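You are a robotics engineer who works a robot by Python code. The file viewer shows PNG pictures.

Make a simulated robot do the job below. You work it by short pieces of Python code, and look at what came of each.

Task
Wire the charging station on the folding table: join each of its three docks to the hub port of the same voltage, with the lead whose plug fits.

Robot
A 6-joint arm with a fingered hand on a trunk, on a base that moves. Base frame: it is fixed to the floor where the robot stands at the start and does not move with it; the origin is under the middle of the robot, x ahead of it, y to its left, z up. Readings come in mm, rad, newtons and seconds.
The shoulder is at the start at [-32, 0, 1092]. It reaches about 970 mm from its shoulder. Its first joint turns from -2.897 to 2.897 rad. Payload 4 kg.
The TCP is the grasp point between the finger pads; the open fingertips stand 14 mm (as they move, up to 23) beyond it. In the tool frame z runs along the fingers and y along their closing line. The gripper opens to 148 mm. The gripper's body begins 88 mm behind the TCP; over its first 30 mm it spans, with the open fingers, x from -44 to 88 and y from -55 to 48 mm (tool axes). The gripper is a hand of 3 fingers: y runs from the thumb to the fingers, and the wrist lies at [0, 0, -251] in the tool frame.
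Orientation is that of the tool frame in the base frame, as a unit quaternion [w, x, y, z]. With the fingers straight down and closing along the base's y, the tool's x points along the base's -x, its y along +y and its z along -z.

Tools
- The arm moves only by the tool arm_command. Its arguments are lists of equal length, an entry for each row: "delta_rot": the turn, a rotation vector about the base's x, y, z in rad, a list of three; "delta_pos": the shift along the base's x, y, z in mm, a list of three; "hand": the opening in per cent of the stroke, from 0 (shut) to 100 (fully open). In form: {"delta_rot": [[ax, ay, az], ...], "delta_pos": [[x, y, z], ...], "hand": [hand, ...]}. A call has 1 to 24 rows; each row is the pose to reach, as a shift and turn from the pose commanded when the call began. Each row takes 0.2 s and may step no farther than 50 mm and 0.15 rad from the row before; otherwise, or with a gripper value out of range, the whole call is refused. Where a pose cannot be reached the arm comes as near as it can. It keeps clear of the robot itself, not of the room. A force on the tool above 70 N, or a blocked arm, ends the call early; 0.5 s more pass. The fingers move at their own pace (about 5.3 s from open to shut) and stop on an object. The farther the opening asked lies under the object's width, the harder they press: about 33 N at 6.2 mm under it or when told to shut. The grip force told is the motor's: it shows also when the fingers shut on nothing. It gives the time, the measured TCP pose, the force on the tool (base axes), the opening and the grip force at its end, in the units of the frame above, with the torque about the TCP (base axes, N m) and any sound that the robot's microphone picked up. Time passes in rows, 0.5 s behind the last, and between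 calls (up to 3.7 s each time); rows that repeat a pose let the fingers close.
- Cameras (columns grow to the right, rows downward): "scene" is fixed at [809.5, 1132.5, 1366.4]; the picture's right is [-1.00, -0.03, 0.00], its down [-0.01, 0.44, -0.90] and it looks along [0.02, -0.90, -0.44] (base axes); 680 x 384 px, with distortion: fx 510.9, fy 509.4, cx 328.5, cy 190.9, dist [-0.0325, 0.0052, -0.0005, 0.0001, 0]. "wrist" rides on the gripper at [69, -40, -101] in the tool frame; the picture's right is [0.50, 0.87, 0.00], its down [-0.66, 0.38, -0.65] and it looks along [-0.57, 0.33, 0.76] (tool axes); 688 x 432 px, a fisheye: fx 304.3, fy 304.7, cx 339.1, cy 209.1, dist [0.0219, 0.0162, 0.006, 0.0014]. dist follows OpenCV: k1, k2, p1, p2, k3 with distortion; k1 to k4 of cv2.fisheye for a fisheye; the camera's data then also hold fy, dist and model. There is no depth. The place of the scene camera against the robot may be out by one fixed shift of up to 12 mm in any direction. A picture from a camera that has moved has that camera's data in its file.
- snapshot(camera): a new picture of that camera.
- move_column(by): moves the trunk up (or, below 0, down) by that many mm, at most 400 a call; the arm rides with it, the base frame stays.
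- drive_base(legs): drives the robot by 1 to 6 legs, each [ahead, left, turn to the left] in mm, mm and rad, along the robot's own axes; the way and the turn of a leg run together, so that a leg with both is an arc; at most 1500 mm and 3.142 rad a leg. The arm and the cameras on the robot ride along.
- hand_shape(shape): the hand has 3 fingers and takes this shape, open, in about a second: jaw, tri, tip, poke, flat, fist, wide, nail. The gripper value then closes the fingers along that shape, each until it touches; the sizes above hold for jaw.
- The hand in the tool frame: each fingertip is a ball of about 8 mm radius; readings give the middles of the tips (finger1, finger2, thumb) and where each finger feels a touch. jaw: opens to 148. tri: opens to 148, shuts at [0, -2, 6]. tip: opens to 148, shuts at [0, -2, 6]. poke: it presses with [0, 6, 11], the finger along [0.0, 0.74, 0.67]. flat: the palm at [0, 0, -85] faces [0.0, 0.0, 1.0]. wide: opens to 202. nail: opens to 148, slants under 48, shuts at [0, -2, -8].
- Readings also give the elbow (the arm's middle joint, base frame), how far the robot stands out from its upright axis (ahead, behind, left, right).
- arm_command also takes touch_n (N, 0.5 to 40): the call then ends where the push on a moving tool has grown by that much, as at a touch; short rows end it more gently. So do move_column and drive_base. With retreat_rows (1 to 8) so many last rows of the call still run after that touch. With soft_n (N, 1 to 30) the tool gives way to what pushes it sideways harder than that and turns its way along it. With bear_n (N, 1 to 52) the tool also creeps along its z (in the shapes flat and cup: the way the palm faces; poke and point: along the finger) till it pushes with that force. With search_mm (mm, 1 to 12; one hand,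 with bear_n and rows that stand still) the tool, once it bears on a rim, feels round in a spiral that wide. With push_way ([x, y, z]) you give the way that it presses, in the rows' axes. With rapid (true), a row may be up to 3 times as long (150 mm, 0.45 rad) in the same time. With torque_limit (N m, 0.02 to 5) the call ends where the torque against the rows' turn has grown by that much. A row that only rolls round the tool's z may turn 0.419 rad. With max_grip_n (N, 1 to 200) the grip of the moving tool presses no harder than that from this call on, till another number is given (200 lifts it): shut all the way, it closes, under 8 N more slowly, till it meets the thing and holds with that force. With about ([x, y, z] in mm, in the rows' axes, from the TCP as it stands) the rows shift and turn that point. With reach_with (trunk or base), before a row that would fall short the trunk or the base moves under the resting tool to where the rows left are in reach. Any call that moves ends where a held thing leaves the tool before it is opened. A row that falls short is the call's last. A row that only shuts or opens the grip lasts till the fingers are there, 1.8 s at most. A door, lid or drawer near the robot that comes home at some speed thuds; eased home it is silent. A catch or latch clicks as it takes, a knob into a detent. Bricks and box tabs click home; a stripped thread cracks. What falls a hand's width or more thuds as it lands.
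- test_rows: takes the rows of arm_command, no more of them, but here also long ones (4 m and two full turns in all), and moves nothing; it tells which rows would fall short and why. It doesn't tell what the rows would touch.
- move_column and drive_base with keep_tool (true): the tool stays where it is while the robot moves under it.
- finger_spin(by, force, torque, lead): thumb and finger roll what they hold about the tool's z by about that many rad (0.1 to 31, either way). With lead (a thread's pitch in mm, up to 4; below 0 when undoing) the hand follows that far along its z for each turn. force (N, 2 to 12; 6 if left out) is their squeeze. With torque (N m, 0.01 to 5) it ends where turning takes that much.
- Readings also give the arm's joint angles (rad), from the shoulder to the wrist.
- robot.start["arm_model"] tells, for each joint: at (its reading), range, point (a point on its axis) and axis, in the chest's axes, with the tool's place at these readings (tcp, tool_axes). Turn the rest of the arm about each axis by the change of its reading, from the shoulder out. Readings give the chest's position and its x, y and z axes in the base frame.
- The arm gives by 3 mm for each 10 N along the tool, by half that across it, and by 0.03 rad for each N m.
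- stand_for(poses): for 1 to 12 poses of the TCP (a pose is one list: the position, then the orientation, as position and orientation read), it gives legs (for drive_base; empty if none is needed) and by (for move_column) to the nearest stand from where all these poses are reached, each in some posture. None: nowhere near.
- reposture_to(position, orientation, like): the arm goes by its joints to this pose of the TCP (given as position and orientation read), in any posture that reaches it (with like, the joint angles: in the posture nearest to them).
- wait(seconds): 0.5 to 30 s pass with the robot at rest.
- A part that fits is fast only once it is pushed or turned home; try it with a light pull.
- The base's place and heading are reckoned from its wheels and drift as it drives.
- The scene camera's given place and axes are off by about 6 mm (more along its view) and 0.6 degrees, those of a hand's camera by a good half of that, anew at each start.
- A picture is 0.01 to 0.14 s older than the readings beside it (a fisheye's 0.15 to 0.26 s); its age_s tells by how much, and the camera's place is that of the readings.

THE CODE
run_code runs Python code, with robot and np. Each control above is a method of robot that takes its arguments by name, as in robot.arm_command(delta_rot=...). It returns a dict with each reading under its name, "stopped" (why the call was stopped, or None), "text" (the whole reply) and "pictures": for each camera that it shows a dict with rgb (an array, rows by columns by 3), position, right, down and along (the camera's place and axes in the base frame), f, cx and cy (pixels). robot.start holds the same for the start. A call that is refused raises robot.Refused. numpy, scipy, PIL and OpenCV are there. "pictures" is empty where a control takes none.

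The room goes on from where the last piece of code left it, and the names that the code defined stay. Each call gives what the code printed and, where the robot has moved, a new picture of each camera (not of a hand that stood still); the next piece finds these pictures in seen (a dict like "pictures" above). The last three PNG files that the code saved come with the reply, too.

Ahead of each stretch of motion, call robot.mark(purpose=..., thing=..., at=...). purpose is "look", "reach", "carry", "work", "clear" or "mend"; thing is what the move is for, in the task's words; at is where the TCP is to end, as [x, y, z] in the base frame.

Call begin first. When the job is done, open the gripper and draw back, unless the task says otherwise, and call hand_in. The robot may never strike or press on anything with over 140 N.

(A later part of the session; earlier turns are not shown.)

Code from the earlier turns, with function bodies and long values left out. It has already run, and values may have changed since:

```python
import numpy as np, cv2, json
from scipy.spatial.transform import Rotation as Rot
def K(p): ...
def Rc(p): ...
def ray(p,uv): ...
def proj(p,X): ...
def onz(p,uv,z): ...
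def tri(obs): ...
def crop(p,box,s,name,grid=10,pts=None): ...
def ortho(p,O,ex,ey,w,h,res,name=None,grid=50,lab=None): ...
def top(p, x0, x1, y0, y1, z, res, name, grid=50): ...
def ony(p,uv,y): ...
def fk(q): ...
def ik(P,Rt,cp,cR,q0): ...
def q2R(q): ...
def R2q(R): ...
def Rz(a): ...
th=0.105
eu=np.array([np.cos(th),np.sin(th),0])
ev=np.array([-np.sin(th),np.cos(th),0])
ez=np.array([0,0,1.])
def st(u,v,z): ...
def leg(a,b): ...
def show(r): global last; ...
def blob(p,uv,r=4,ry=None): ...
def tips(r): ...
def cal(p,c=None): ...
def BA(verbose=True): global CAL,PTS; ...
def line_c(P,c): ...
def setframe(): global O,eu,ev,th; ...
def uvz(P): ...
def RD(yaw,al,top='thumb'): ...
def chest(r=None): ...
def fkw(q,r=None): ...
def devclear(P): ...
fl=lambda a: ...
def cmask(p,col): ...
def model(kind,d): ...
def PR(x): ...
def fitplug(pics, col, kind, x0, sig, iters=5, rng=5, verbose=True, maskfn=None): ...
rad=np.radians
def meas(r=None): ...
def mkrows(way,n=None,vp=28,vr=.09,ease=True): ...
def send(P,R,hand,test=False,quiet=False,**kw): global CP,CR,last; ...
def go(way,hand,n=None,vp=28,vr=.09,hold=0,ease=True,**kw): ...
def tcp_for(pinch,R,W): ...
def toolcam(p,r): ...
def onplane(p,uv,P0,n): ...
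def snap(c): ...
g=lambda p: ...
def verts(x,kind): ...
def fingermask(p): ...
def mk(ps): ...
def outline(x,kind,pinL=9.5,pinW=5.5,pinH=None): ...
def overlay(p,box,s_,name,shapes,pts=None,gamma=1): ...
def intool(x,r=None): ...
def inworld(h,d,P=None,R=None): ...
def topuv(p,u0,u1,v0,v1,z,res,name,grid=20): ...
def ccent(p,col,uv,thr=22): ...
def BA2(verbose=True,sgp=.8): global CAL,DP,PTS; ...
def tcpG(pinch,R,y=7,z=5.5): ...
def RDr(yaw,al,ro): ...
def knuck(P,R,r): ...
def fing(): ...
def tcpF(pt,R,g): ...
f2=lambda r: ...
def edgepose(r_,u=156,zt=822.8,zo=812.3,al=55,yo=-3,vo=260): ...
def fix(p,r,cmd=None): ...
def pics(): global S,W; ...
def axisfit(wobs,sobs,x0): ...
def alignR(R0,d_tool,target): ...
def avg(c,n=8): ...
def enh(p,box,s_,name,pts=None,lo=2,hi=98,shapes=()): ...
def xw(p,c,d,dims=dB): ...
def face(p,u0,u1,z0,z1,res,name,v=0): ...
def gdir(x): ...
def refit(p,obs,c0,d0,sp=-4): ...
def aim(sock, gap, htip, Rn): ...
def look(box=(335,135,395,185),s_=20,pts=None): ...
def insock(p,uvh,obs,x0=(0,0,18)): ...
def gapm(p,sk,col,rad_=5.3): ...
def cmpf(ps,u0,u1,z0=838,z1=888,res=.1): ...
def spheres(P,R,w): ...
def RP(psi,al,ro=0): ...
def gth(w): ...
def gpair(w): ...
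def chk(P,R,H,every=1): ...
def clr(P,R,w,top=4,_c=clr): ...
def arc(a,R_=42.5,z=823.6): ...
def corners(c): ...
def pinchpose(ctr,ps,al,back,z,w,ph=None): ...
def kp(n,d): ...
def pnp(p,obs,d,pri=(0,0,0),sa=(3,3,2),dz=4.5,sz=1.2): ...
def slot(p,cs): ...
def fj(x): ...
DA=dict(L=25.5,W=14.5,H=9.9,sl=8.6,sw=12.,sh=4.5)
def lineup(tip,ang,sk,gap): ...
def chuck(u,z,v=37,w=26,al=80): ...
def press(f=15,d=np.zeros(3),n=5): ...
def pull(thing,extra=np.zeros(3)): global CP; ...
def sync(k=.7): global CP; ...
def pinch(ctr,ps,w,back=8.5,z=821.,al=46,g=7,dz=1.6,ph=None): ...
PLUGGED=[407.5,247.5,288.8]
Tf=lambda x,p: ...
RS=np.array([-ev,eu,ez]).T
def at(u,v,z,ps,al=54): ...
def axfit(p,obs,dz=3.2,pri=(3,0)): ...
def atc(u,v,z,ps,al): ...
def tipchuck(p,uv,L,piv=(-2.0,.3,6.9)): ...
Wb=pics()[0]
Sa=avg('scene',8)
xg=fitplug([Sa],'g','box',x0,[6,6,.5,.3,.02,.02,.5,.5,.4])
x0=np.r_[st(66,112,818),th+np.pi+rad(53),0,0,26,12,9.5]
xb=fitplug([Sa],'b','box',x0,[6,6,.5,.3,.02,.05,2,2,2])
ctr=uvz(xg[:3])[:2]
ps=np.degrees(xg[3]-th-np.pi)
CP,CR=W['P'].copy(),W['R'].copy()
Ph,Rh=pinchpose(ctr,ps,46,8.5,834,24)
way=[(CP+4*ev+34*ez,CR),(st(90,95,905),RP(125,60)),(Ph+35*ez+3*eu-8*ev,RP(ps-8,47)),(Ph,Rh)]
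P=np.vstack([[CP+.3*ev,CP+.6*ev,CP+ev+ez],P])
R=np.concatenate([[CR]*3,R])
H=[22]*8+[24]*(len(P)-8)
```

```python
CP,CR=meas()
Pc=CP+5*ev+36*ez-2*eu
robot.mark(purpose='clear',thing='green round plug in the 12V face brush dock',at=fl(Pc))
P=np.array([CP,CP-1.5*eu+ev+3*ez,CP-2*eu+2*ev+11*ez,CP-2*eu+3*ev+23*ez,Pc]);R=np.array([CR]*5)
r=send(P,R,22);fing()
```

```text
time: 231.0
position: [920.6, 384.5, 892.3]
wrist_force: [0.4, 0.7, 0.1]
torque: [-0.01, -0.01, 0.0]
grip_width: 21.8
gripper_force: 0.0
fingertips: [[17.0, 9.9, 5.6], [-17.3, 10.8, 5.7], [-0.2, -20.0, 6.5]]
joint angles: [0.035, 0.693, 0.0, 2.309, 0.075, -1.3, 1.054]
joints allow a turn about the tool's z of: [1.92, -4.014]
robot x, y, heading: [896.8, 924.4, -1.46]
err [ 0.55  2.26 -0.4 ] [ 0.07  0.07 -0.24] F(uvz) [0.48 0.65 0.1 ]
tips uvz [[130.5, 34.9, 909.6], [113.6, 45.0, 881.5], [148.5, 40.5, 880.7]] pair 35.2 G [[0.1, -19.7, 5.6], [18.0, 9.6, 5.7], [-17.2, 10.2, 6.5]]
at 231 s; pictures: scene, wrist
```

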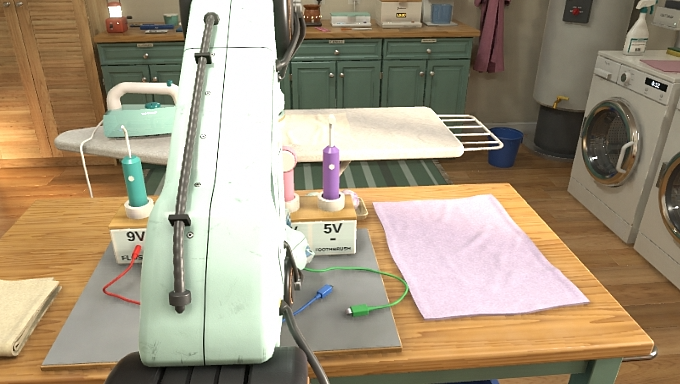

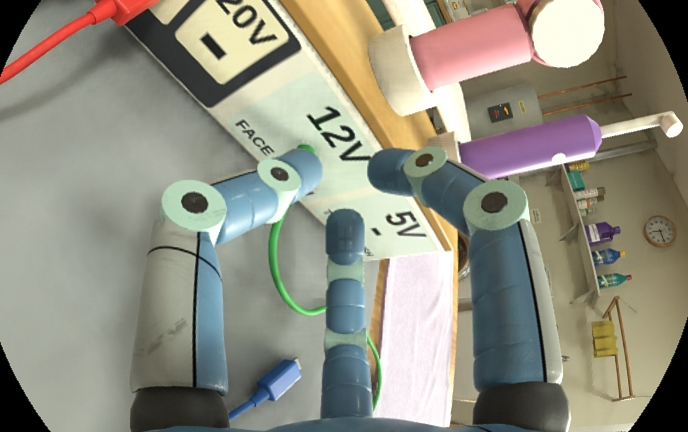

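```python
pics();W12=W;Sa=avg('scene',6)
xg=fitplug([Sa],'g','box',xg,[3,3,.5,.3,.02,.02,.5,.5,.4]);ctr=uvz(xg[:3])[:2];ps=np.degrees(xg[3]-th-np.pi);print(ctr,ps)
ps=187.5
Ph,Rh=pinchpose(ctr,ps,46,8.5,834,24)
way=[(st(85,98,905),RP(125,60)),(Ph+30*ez+3*eu-8*ev,RP(ps-8,47)),(Ph,Rh)]
P,R=mkrows(way,n=20);P=np.vstack([P,P[-1:]]);R=np.concatenate([R,R[-1:]]);chk(P,R,24,3)
robot.mark(purpose='reach',thing='USB plug of the green lead',at=fl(Ph))
r=send(P,R,24);fing();pics();topuv(W,-25,55,135,205,823.3,.1,'a.png',10)
```

```text
g box [788.49 493.41 818.21] ypr [374.88   0.    -0.29] dims [25.5  15.02 10.28] n [16] rms 0.18 sd [2.9  0.99 0.49] [3.33 1.14 1.14]
[ 12.87 168.9 ] 188.37022250158023
0 [128.  48. 894.] [ 0.08  0.68 -0.    2.32 -0.03 -1.29  1.06] 0.0 [(18.8, 'th_0', 'plug130'), (21.8, 'f2_0', 'plug130')]
3 [114.  64. 897.] [ 0.27  0.63 -0.    2.33 -0.44 -1.18  1.08] 0.0 [(30.1, 'th_0', 'plug130'), (37.3, 'f2_0', 'plug130')]
6 [ 95.  86. 902.] [ 0.47  0.58 -0.    2.24 -1.   -1.05  1.25] 0.0 [(56.8, 'th_0', 'plug130'), (60.4, 'f2_0', 'plug130')]
9 [ 71. 110. 900.] [ 0.59  0.61  0.    2.04 -1.57 -1.06  1.46] 0.0 [(71.3, 'th_1', 'mat'), (72.2, 'f2_1', 'mat')]
12 [ 45. 131. 889.] [ 0.65  0.69  0.    1.81 -1.99 -1.17  1.55] 0.0 [(62.3, 'th_1', 'mat'), (63.7, 'f2_1', 'mat')]
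15 [ 21. 151. 880.] [ 0.65  0.77  0.    1.6  -2.29 -1.3   1.57] 0.0 [(54.9, 'th_1', 'mat'), (55.6, 'f2_1', 'mat')]
18 [  8. 165. 858.] [ 0.63  0.85  0.    1.47 -2.46 -1.38  1.52] 0.0 [(33.8, 'th_1', 'mat'), (33.8, 'f2_1', 'mat')]
20 [  7. 168. 846.] [ 0.62  0.88 -0.    1.44 -2.49 -1.39  1.49] 0.0 [(21.9, 'f2_1', 'mat'), (21.9, 'th_1', 'mat')]
time: 235.4
position: [782.1, 493.9, 845.5]
wrist_force: [-0.5, -0.1, -0.2]
torque: [0.01, -0.02, 0.0]
grip_width: 22.4
gripper_force: 0.1
fingertips: [[17.0, 9.9, 5.6], [-17.3, 10.8, 5.7], [-0.2, -20.0, 6.5]]
joint angles: [0.62, 0.873, 0.0, 1.452, -2.492, -1.381, 1.487]
joints allow a turn about the tool's z of: [1.396, -4.363]
robot x, y, heading: [896.8, 924.3, -1.46]
err [-0.48  1.97 -0.07] [-0.3  -0.03 -0.09] F(uvz) [-0.51 -0.04 -0.2 ]
tips uvz [[24.1, 172.4, 855.7], [6.4, 151.9, 834.7], [2.0, 186.8, 833.6]] pair 35.2 G [[0.1, -19.7, 5.6], [18.0, 9.6, 5.7], [-17.2, 10.2, 6.5]]
at 235 s; pictures: scene, wrist, a.png
```

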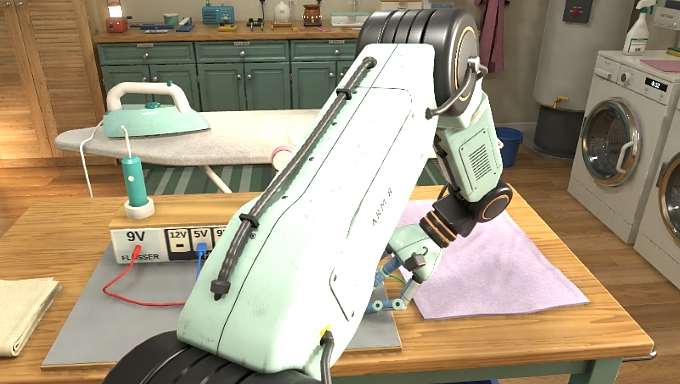

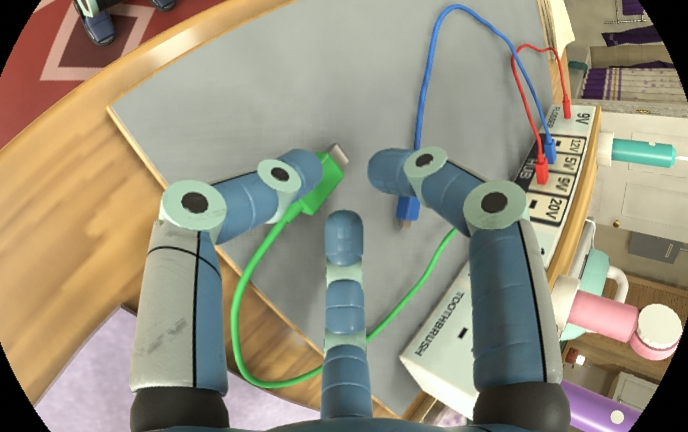

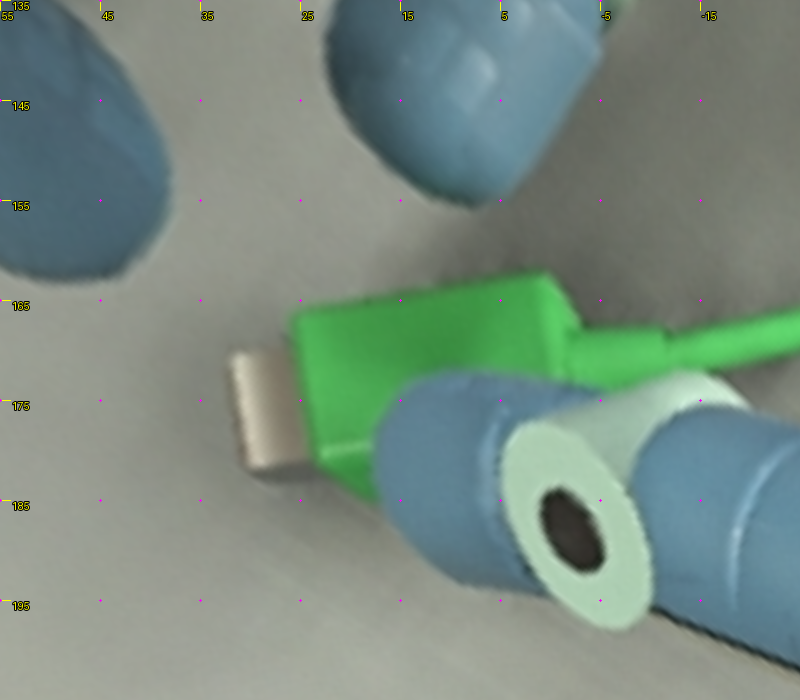

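```python
print(uvz(CP),uvz(W['P']));Wh=W
sync();ctr=(11.8,171.3);ps=189
robot.mark(purpose='reach',thing='USB plug of the green lead',at=fl(pinchpose(ctr,ps,46,8.5,819.4,24)[0]))
r=pinch(ctr,ps,w=24);pics();crop(W,(290,110,400,230),7,'a.png')
```

```text
[  6.83 168.11 845.57] [  7.09 170.52 845.28]
time: 237.3
position: [781.7, 494.9, 831.5]
wrist_force: [0.2, 0.4, 0.3]
torque: [0.05, -0.02, 0.04]
grip_width: 14.1
gripper_force: 6.3
fingertips: [[5.3, 3.3, 5.1], [-16.2, 9.9, 6.1], [-0.4, -15.5, 6.6]]
touch: [-, [-12.4, 4.6, 5.6], [-3.3, -11.7, 8.5]]
joint angles: [0.616, 0.906, 0.0, 1.426, -2.503, -1.379, 1.471]
joints allow a turn about the tool's z of: [1.396, -4.363]
robot x, y, heading: [896.8, 924.3, -1.46]
err [0.41 0.86 0.53] [-0.16 -0.15 -0.32] F(uvz) [0.24 0.37 0.3 ]
tips uvz [[14.2, 172.2, 832.5], [6.9, 154.4, 820.8], [3.5, 184.1, 821.0]] pair 29.9 G [[0.2, -6.2, 5.1], [16.7, 9.1, 6.1], [-13.2, 8.1, 6.6]]
touch [None, [6.0, 160.8, 821.6], [5.1, 179.5, 819.3]]
at 237 s; pictures: scene, wrist, a.png
```

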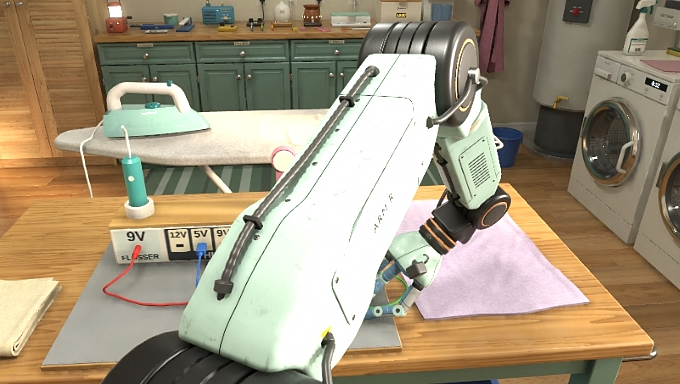

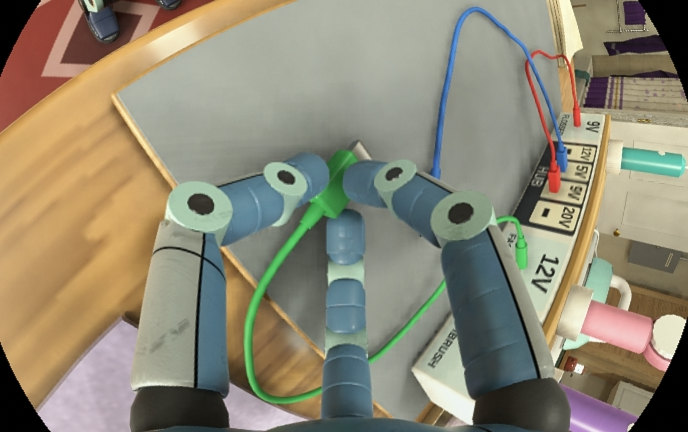

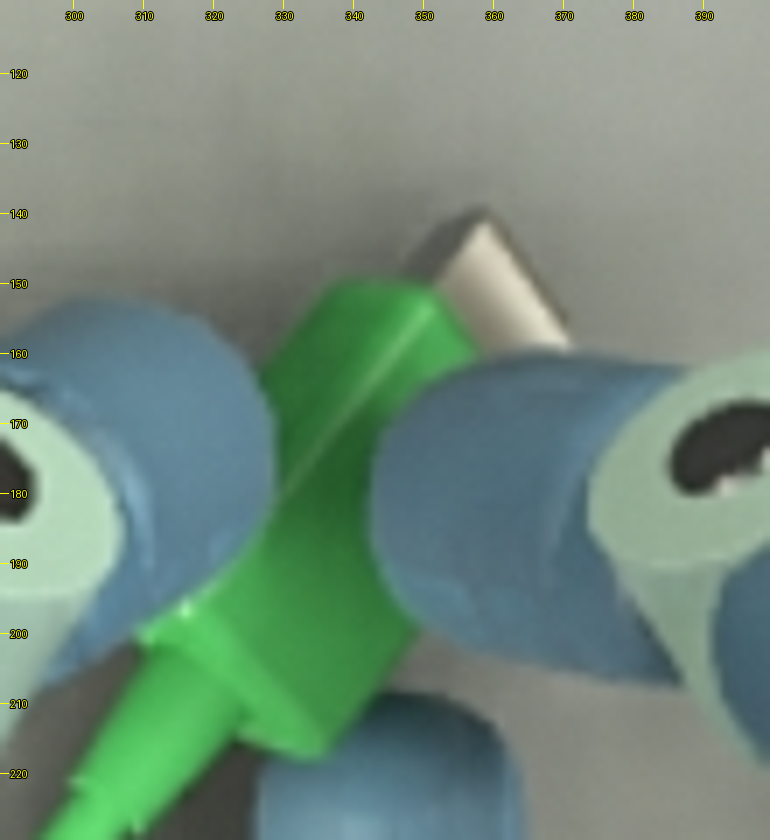

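```python
Wg0=W
Pf=tcpF(st(330.7,44,856),RP(90,47),[1,7,6])
way=[(CP+22*ez,CR),(st(35,160,945),RP(180,46)),(st(120,135,1015),RP(158,46)),(st(250,112,990),RP(115,46)),(st(328,68,910),RP(92,47)),(Pf,RP(90,47))]
P,R=mkrows(way,n=30)
P=np.vstack([[CP+4*ez],P]);R=np.concatenate([[CR],R])
chk(P,R,14,3);print([round(np.linalg.norm(P[i+1]-P[i])) for i in range(len(P)-1)])
PA,RA=P,R
robot.mark(purpose='carry',thing='USB plug of the green lead to the 12V hub port',at=fl(Pf))
r=send(P[:11],R[:11],0);fing()
```

```text
0 [  6. 170. 835.] [ 0.61  0.9   0.    1.42 -2.51 -1.39  1.48] 0.0 [(13.1, 'f2_1', 'mat'), (13.1, 'th_1', 'mat')]
3 [ 12. 168. 872.] [ 0.62  0.82 -0.    1.47 -2.49 -1.41  1.52] 0.0 [(50.0, 'f2_1', 'mat'), (50.0, 'th_1', 'mat')]
6 [ 29. 162. 926.] [ 0.61  0.69 -0.    1.56 -2.44 -1.41  1.6 ] 0.0 [(103.8, 'f2_1', 'mat'), (103.8, 'th_1', 'mat')]
9 [ 69. 150. 973.] [ 0.58  0.51  0.    1.72 -2.31 -1.31  1.74] 0.0 [(132.1, 'f2_2', 'station'), (134.2, 'f2_2', 'dev43')]
12 [ 122.  135. 1011.] [ 0.5   0.33 -0.    1.91 -2.13 -1.14  1.9 ] 0.0 [(129.9, 'f2_0', 'dev129'), (130.4, 'f2_1', 'dev129')]
15 [ 168.  127. 1006.] [ 0.38  0.22 -0.    2.11 -1.89 -0.88  1.95] 0.0 [(125.7, 'f2_0', 'dev129'), (126.0, 'f2_1', 'dev129')]
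18 [212. 119. 997.] [ 0.19  0.14 -0.    2.27 -1.52 -0.59  1.91] 0.0 [(133.2, 'f2_0', 'station'), (133.7, 'f2_0', 'dev129')]
21 [256. 108. 982.] [-0.04  0.14  0.    2.33 -0.79 -0.36  1.54] 0.0 [(118.0, 'f2_0', 'station'), (121.0, 'f1_0', 'station')]
24 [298.  85. 941.] [-0.26  0.3   0.    2.28  0.21 -0.41  0.88] 0.0 [(76.3, 'f1_0', 'station'), (77.6, 'f2_0', 'plug288')]
27 [328.  63. 901.] [-0.39  0.46 -0.    2.16  0.64 -0.51  0.67] 0.0 [(39.4, 'f2_0', 'plug288'), (41.3, 'f1_0', 'station')]
30 [332.  44. 865.] [-0.38  0.57 -0.    2.08  0.64 -0.55  0.7 ] 0.0 [(15.0, 'f2_0', 'plug288'), (19.7, 'f2_1', 'plug288')]
[8, 14, 16, 17, 19, 20, 21, 21, 23, 23, 23, 20, 16, 15, 16, 16, 15, 15, 15, 15, 17, 21, 22, 21, 20, 18, 16, 15, 14, 12]
time: 240.0
position: [865.7, 477.0, 988.6]
wrist_force: [0.1, 0.2, -0.1]
torque: [-0.01, -0.05, 0.03]
grip_width: 13.5
gripper_force: 3.5
fingertips: [[3.4, 2.6, 3.3], [-15.8, 9.1, 5.7], [-0.4, -15.5, 6.6]]
touch: [-, [-13.0, 4.4, 6.3], [-2.7, -9.6, 5.6]]
joint angles: [0.553, 0.443, 0.0, 1.792, -2.25, -1.257, 1.785]
joints allow a turn about the tool's z of: [1.222, -4.712]
robot x, y, heading: [896.8, 924.3, -1.46]
err [ 0.78 -0.76  0.75] [-0.37  0.25  0.06] F(uvz) [ 0.12  0.19 -0.1 ]
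tips uvz [[92.8, 142.1, 989.3], [81.8, 129.0, 978.2], [89.9, 156.9, 978.1]] pair 29.0 G [[0.6, -4.2, 3.3], [15.8, 9.1, 5.7], [-13.2, 8.1, 6.6]]
touch [None, [83.6, 134.2, 977.8], [88.4, 150.8, 979.5]]
at 240 s; pictures: scene, wrist
```

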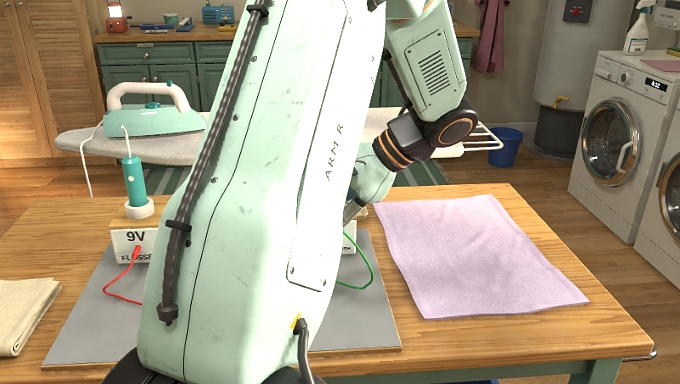

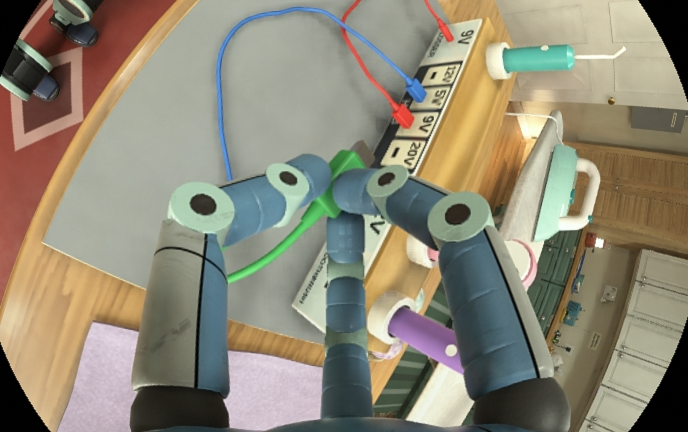

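```python
pics();crop(W,(290,110,400,230),7,'a.png');Sa=avg('scene',5);crop(Sa,(310,200,410,330),7,'b.png')
for px in [(337,283),(350,287),(363,288),(372,279),(368,262)]:
    print(px,[uvz(onz(cal(Sa),px,z)).round(0).tolist() for z in (815,840,870,900)])
```

```text
(337, 283) [[42.0, 88.0, 815.0], [46.0, 122.0, 840.0], [50.0, 162.0, 870.0], [53.0, 203.0, 900.0]]
(350, 287) [[21.0, 102.0, 815.0], [25.0, 135.0, 840.0], [30.0, 175.0, 870.0], [35.0, 214.0, 900.0]]
(363, 288) [[-2.0, 107.0, 815.0], [3.0, 139.0, 840.0], [10.0, 179.0, 870.0], [16.0, 218.0, 900.0]]
(372, 279) [[-22.0, 81.0, 815.0], [-16.0, 115.0, 840.0], [-8.0, 156.0, 870.0], [-1.0, 197.0, 900.0]]
(368, 262) [[-22.0, 27.0, 815.0], [-16.0, 63.0, 840.0], [-9.0, 107.0, 870.0], [-1.0, 151.0, 900.0]]
at 240 s; pictures: a.png, b.png
```

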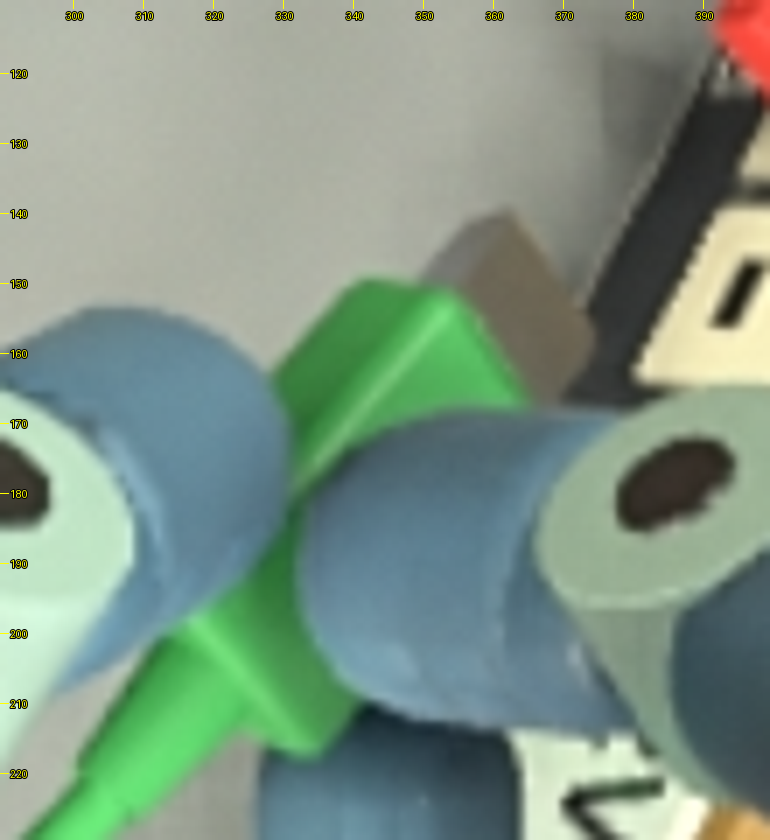

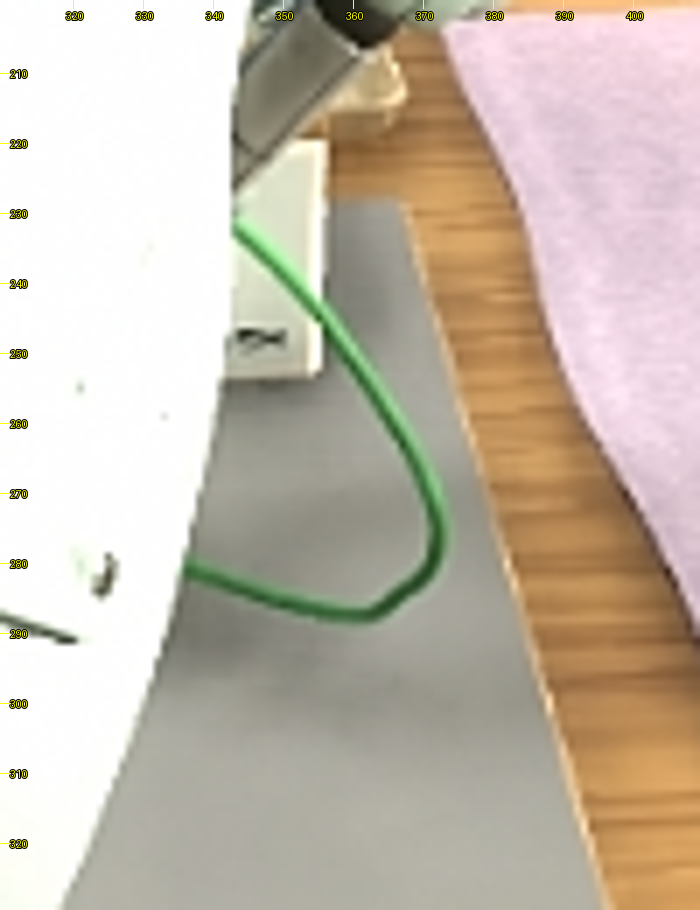

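```python
way=[(st(150,130,1025),RP(152,46)),(st(255,112,995),RP(115,46)),(st(328,68,910),RP(92,47)),(Pf,RP(90,47))]
P,R=mkrows(way,n=22);P=np.vstack([P,P[-1:]]);R=np.concatenate([R,R[-1:]])
r=send(P,R,0);fing();pics();crop(W,(290,100,410,230),7,'a.png')
```

```text
time: 244.9
position: [1120.1, 403.9, 866.2]
wrist_force: [0.1, -0.9, -0.1]
torque: [-0.02, 0.01, 0.0]
grip_width: 13.4
gripper_force: 3.0
fingertips: [[3.5, 0.3, 2.8], [-14.7, 9.4, 5.6], [0.0, -15.2, 6.6]]
touch: [-, [-12.0, 4.7, 4.6], [-3.1, -10.3, 6.3]]
joint angles: [-0.387, 0.572, 0.0, 2.077, 0.656, -0.548, 0.682]
joints allow a turn about the tool's z of: [2.269, -3.665]
robot x, y, heading: [896.8, 924.3, -1.46]
err [ 0.63 -1.17  0.99] [-0.03  0.52  0.3 ] F(uvz) [-0.   -0.91 -0.1 ]
tips uvz [[333.7, 38.2, 866.6], [316.6, 43.7, 856.6], [345.3, 42.8, 856.0]] pair 28.7 G [[-1.5, -3.2, 2.8], [15.5, 8.0, 5.6], [-13.2, 7.6, 6.6]]
touch [None, [322.0, 44.5, 857.3], [339.5, 43.2, 856.1]]
at 245 s; pictures: scene, wrist, a.png
```

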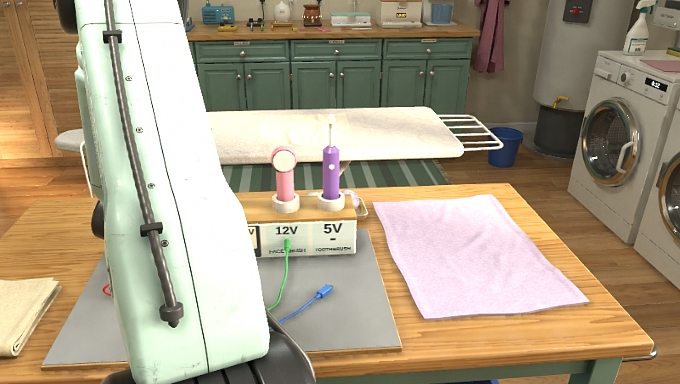

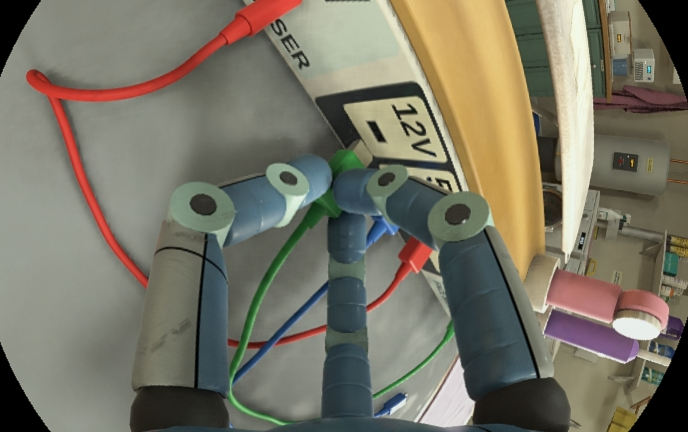

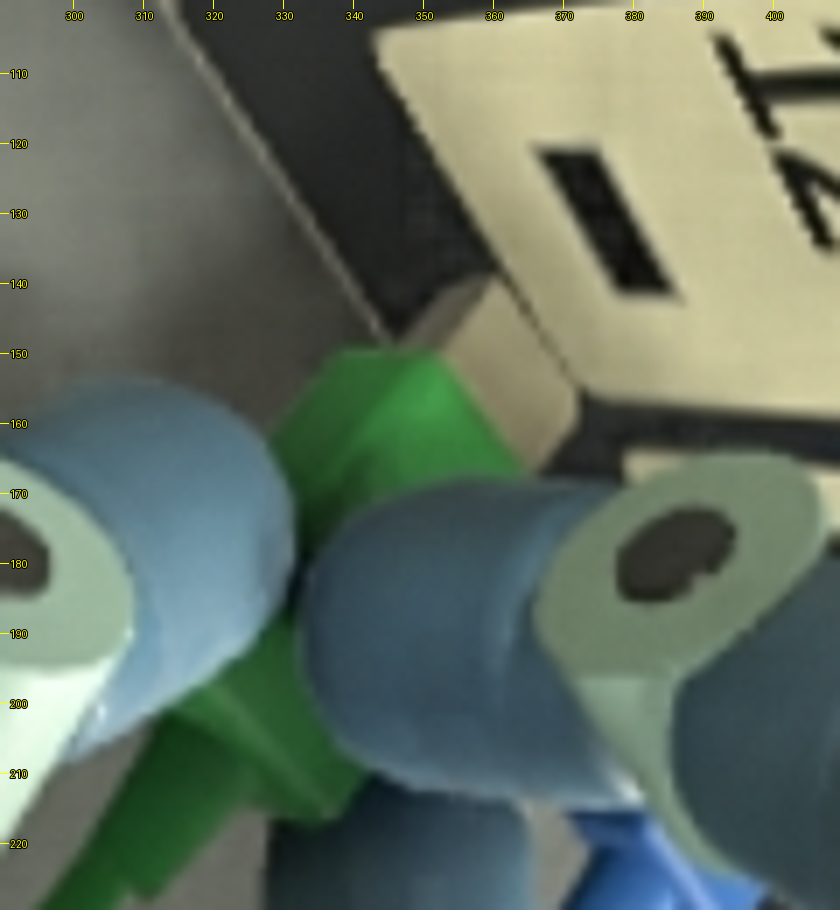

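```python
W['rgb']=avg('wrist',6)['rgb']
enh(W,(325,112,395,172),14,'a.png',lo=0.5,hi=99.5);enh(W,(292,185,352,235),14,'b.png',lo=.5,hi=80)
```

```text
at 245 s; pictures: a.png, b.png
```

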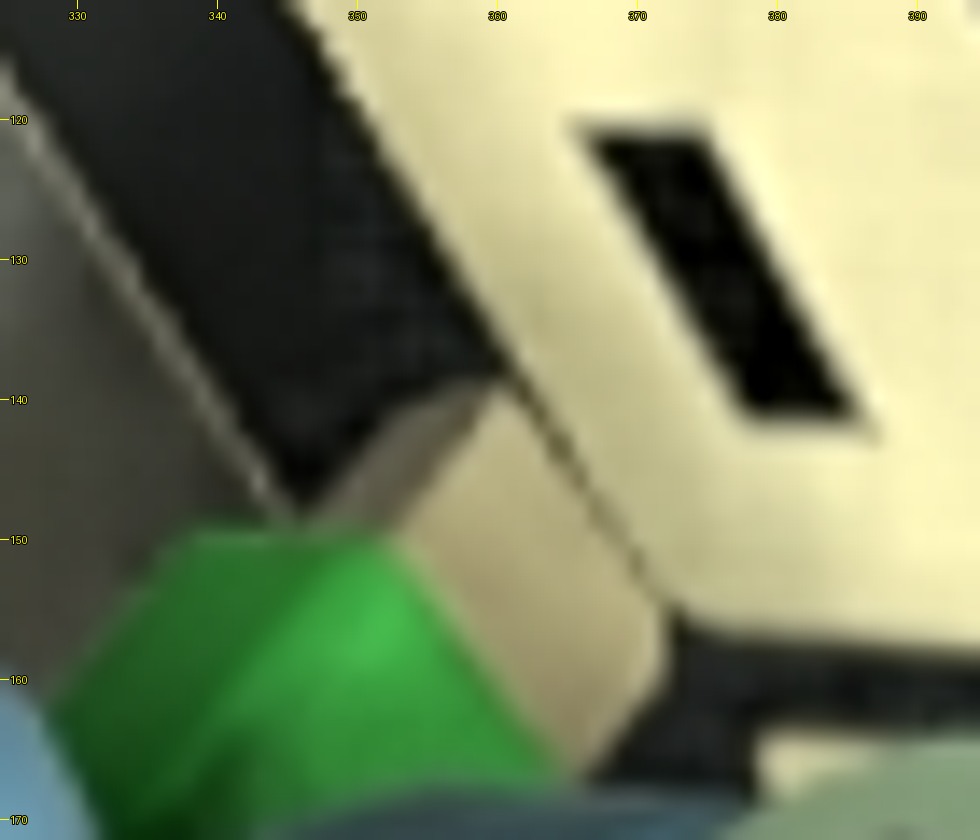

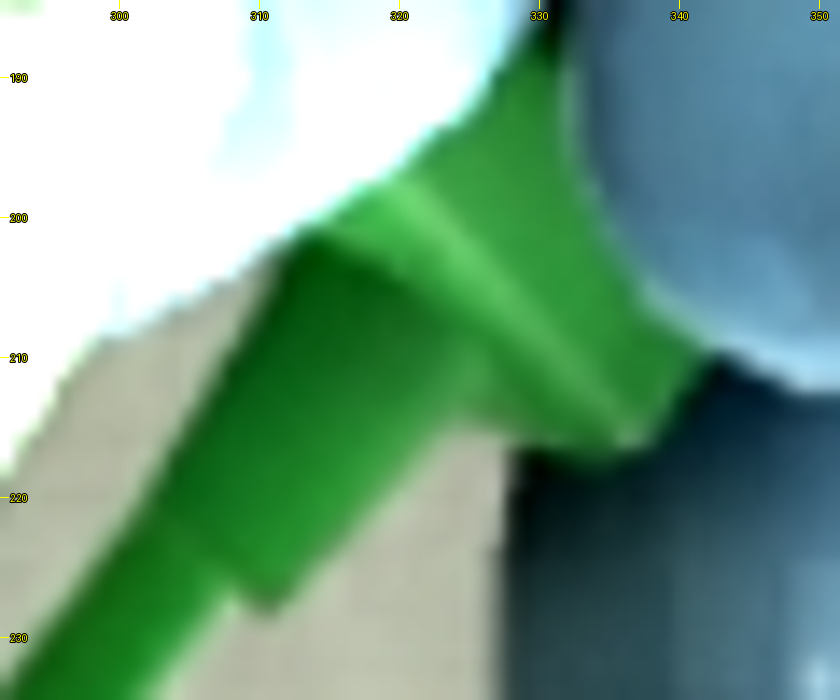

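```python
tip,Rp=pnp(W,dict(ftl=(352.5,149.7),fbl=(337.9,149.4),stl=(360.0,138.5),str=(373,157.8),rtr=(337.2,217.5),rel=(306.6,224.5)),DA,(0,-1,0),sa=(4,4,2),dz=2.5)
sk=slot(W,[(365.4,120.1),(375.1,120.4),(386.8,142.2),(377.4,141.9)])
# baseline: same fit on the picture taken while the plug still lay flat
B=dict(W);B['r']=Wg0['r']
tipb,Rb=pnp(B,dict(ftl=(350.2,150.2),fbl=(336.6,149.5),stl=(359.1,138.8),rtl=(315.5,195.9),rtr=(335.9,218.8),rel=(304.5,224.5)),DA,(0,-1,0),sa=(4,4,2),dz=2.5)
print(np.degrees(Rot.from_matrix(RS.T@W['R']@RP(90,46).T@RS).as_rotvec()), np.degrees(Rot.from_matrix(RP(189,46).T@Wg0['R']).as_rotvec()))
print(uvz(CP),uvz(W['P']))
```

```text
ctr [332.98  35.83 855.46] yaw(+u),pitch(down),roll [ 4.44 -1.19 -0.08] sd [0.35 0.35 0.56 0.76 0.99 1.26] tip [334.63  14.54 855.91] pinch in plug [-8.47 -1.18  1.19] 
res [-0.5  1.6 -0.2  0.6  0.2  0.4  0.  -1.  -0.1 -0.1  0.6 -1.2  1.1 -0.  -0.  -1.5 -1.1]
slot [[340.2, 849.5], [339.7, 855.8], [326.1, 855.6], [326.1, 849.2]] [333.02  -0.   852.53]
ctr [333.16  36.21 854.98] yaw(+u),pitch(down),roll [ 4.62 -1.95 -1.07] sd [0.34 0.35 0.56 0.71 0.95 1.23] tip [334.88  14.95 855.7 ] pinch in plug [-8.48 -1.92  1.02] 
res [ 0.6  1.1 -0.   0.9 -0.5  0.1 -0.4  1.3 -0.7 -1.9  1.2 -1.   1.2 -0.2 -0.5 -2.4 -1.2]
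[-0.49 -1.05  0.3 ] [-0.32 -0.06  0.07]
[331.7   43.61 865.21] [332.4   43.35 866.35]
at 245 s; pictures: none, as the robot has not moved
```

```python
topuv(Wg0,-20,40,150,195,823.3,.08,'a.png',10)
topuv(W,310,355,5,70,860.4,.08,'b.png',10)
```

```text
at 245 s; pictures: a.png, b.png
```

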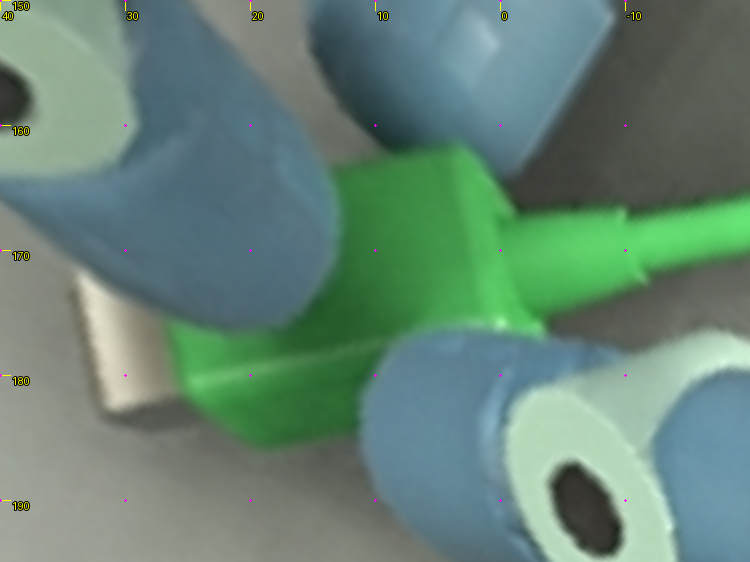

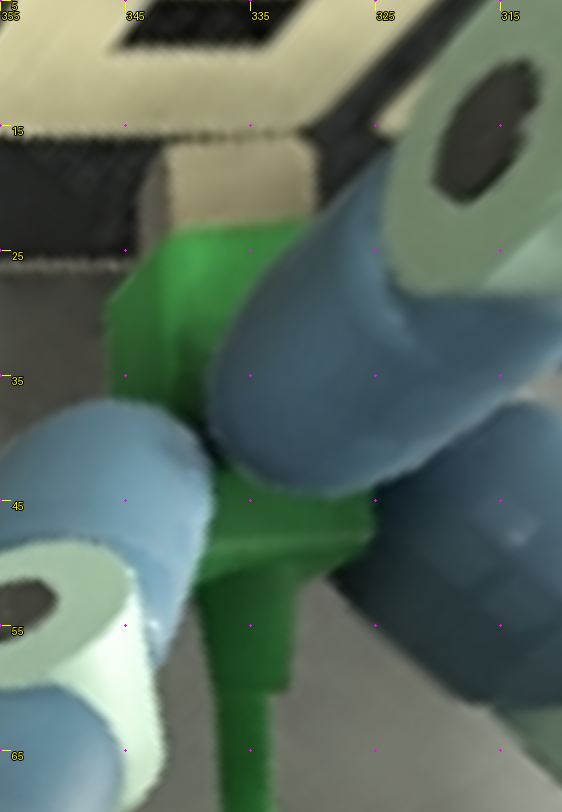

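```python
DG={k:v*1.02 for k,v in DA.items()}
obs=dict(ftl=(352.5,149.7),fbl=(337.9,149.4),stl=(360.0,138.5),str=(373,157.8),rtr=(337.2,217.5),rel=(306.6,224.5))
tip,Rp=pnp(W,obs,DG,(3,-1,0.5),sa=(2,2,2),dz=2.5,sz=.8)
W1=W;tipT=W['R'].T@(tip-W['P'])
Pn,Rn=lineup(tip,[3.7,-.8,.3],sk,3.0);print(uvz(Pn))
r=go([(Pn,Rn)],0,n=5,hold=1);pics();W['rgb']=avg('wrist',4)['rgb'];face(W,318,348,840,865,.04,'a.png');print(uvz(W['P']+W['R']@tipT))
```

```text
ctr [332.32  35.36 854.45] yaw(+u),pitch(down),roll [ 3.91 -0.48  0.02] sd [0.3  0.31 0.48 0.65 0.83 1.24] tip [333.8   13.64 854.63] pinch in plug [-8.88 -0.56  2.11] 
res [-0.2  1.1 -0.4  0.4  0.4  0.1  0.  -0.8 -0.2  0.5  0.5 -1.2  0.5  0.3 -0.2 -0.7 -0.5]
[332.9   32.84 863.53]
time: 246.2
position: [1122.7, 393.8, 864.8]
wrist_force: [0.2, -0.3, -0.3]
torque: [0.01, 0.01, -0.01]
grip_width: 13.4
gripper_force: 3.3
fingertips: [[3.5, 0.3, 2.8], [-14.7, 9.4, 5.6], [0.0, -15.2, 6.6]]
touch: [-, [-11.9, 4.2, 5.7], [-2.5, -10.1, 6.2]]
joint angles: [-0.403, 0.593, 0.0, 2.014, 0.834, -0.527, 0.564]
joints allow a turn about the tool's z of: [2.443, -3.491]
robot x, y, heading: [896.8, 924.3, -1.46]
err [ 0.82 -0.7   1.27] [0.04 0.49 0.14] F(uvz) [ 0.16 -0.32 -0.3 ]
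[332.56   3.06 851.62]
at 246 s; pictures: scene, wrist, a.png
```

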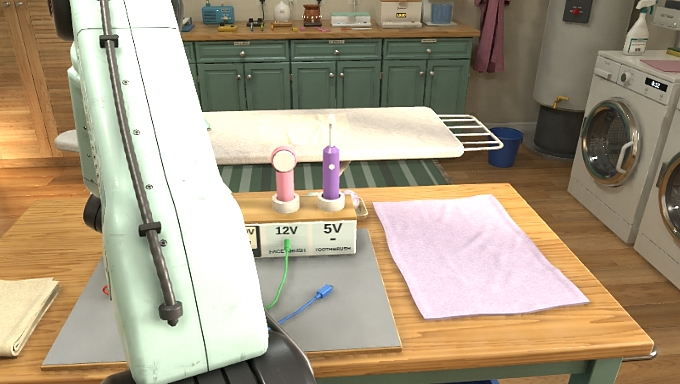

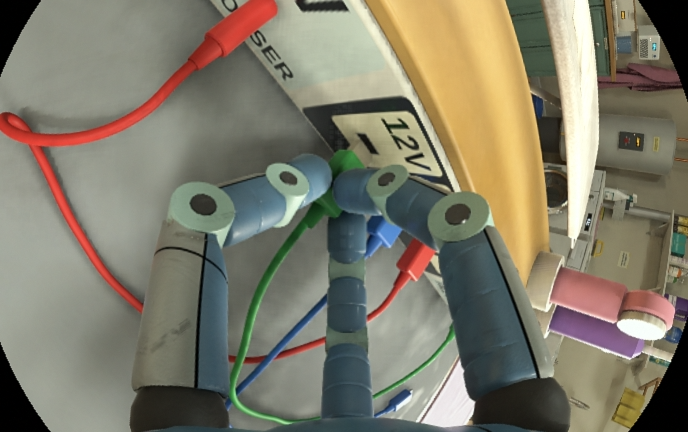

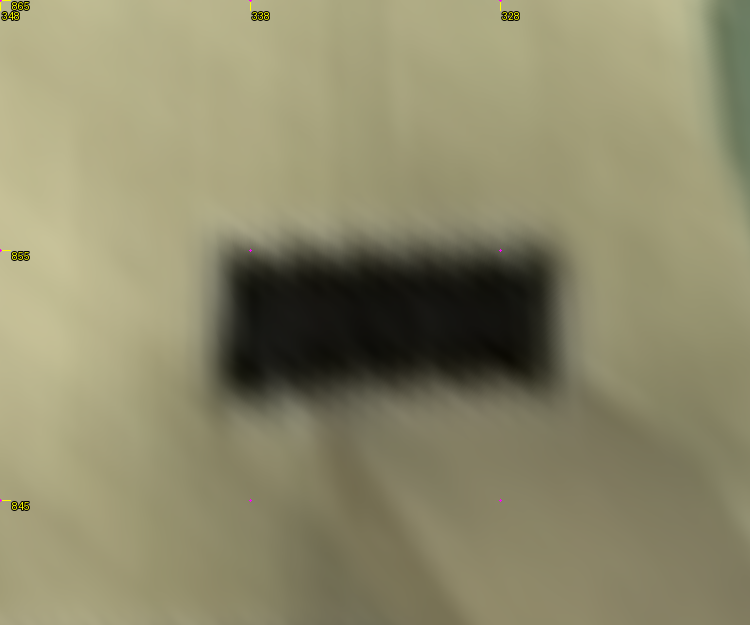

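```python
c=uvz(cal(W)['position']);print(c)
for g in (2,3,4):
    out=[]
    for q in ([335.6,0,849.1],[323.8,0,849.7]):
        q=np.array(q);out.append((q+(c-q)*g/c[1]).round(1).tolist())
    print(g,out)
enh(W,(325,112,395,172),14,'a.png',lo=0.5,hi=99.5)
```

```text
[405.35  71.33 955.66]
2 [[337.6, 2.0, 852.1], [326.1, 2.0, 852.7]]
3 [[338.5, 3.0, 853.6], [327.2, 3.0, 854.2]]
4 [[339.5, 4.0, 855.1], [328.4, 4.0, 855.6]]
at 246 s; pictures: a.png
```

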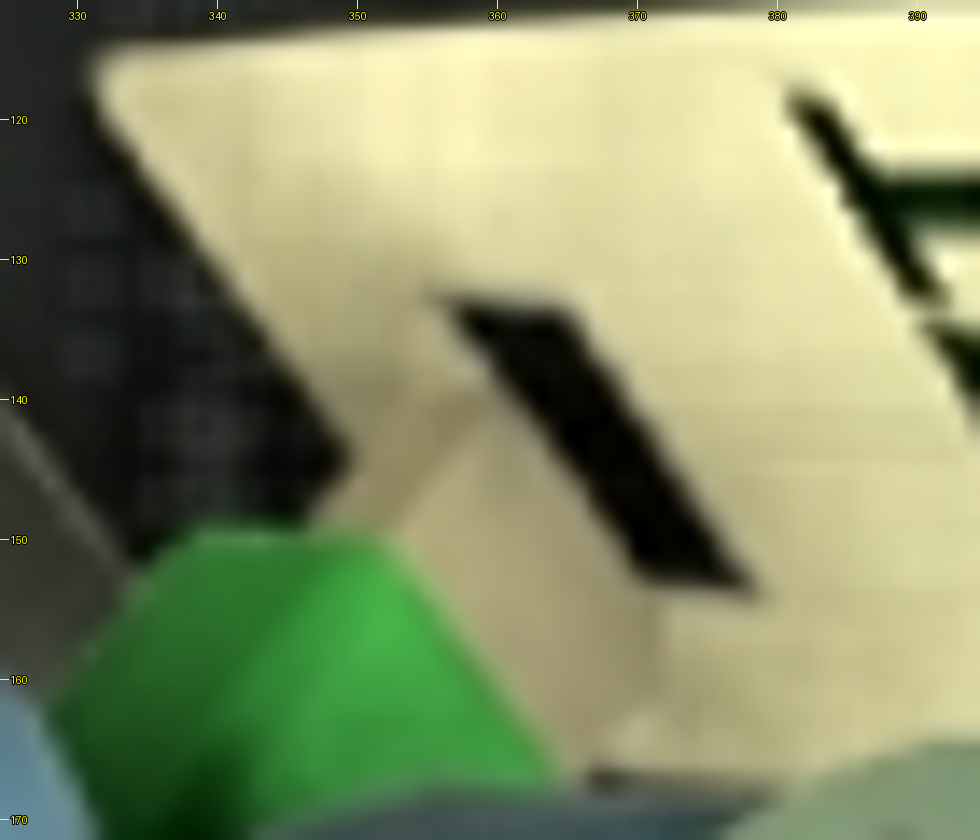

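```python
W2=W;Pl=CP.copy()
robot.mark(purpose='work',thing='push the green USB plug into the 12V hub port',at=fl(CP-11*ev))
d=.3*ez-.2*eu
P=np.array([CP+d-1.5*ev,CP+d-3*ev,CP+d-4.5*ev,CP+d-6*ev,CP+d-7.5*ev,CP+d-9*ev,CP+d-9*ev]);r=send(P,np.array([CR]*len(P)),0,touch_n=3);fing()
pics();W['rgb']=avg('wrist',4)['rgb'];face(W,318,348,840,865,.04,'a.png');print(uvz(W['P']+W['R']@tipT));enh(W,(325,112,395,172),14,'b.png',lo=0.5,hi=99.5)
```

```text
time: 247.9
position: [1121.2, 388.7, 863.8]
wrist_force: [-0.1, -0.3, 0.2]
torque: [-0.01, 0.01, 0.01]
grip_width: 13.7
gripper_force: 4.6
fingertips: [[0.5, 0.7, 2.3], [-14.7, 9.4, 5.6], [-0.8, -14.9, 5.0]]
touch: [-, [-11.8, 4.3, 4.7], [-2.7, -10.1, 5.8]]
joint angles: [-0.398, 0.595, 0.0, 2.004, 0.836, -0.52, 0.555]
joints allow a turn about the tool's z of: [2.443, -3.491]
robot x, y, heading: [896.8, 924.3, -1.46]
stopped in row 6: the force on the tool changed by as much as was asked; the commanded pose now lies on the row's line, as far along as the tool got
err [-1.5   3.17 -0.03] [0.04 0.49 0.14] F(uvz) [-0.13 -0.29  0.2 ]
tips uvz [[331.1, 25.0, 862.8], [316.1, 29.6, 854.4], [344.0, 28.4, 854.3]] pair 28.0 G [[0.4, -0.8, 2.3], [15.5, 8.0, 5.6], [-12.5, 8.1, 5.0]]
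touch [None, [322.0, 30.0, 854.9], [338.9, 27.6, 854.3]]
[331.46  -1.95 852.27]
at 248 s; pictures: scene, wrist, a.png, b.png
```

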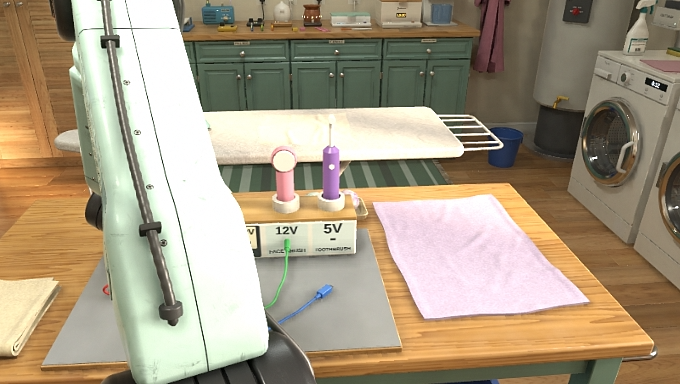

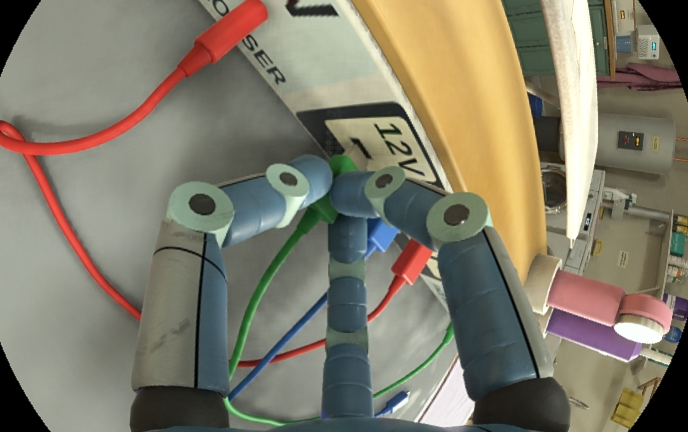

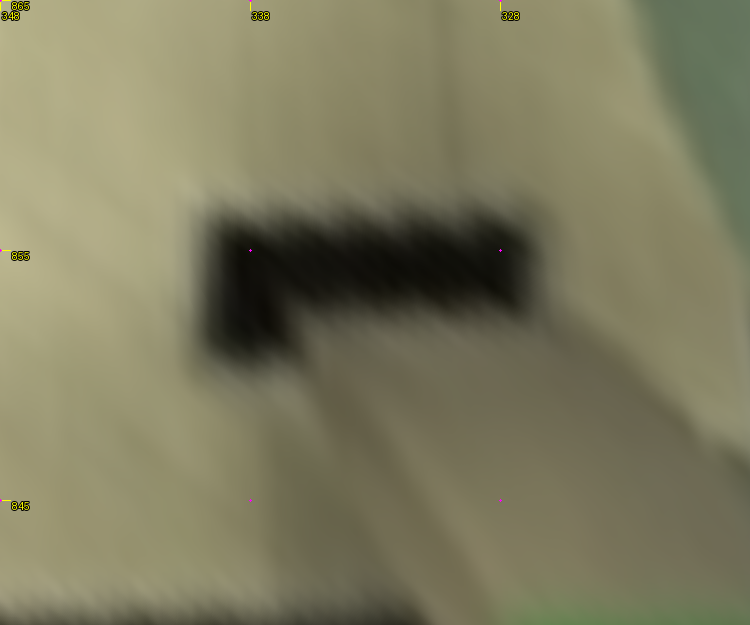

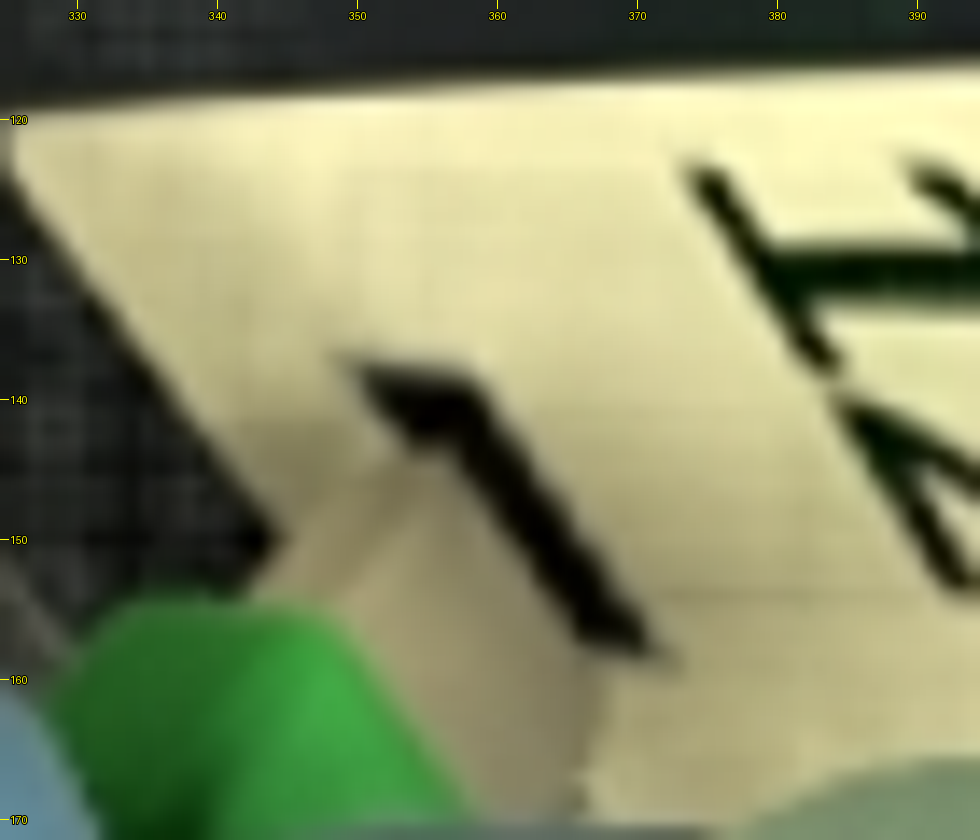

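```python
enh(W,(292,185,352,240),14,'b.png',lo=.5,hi=80);topuv(W,310,355,-10,55,857,.08,'a.png',10)
```

```text
at 248 s; pictures: b.png, a.png
```

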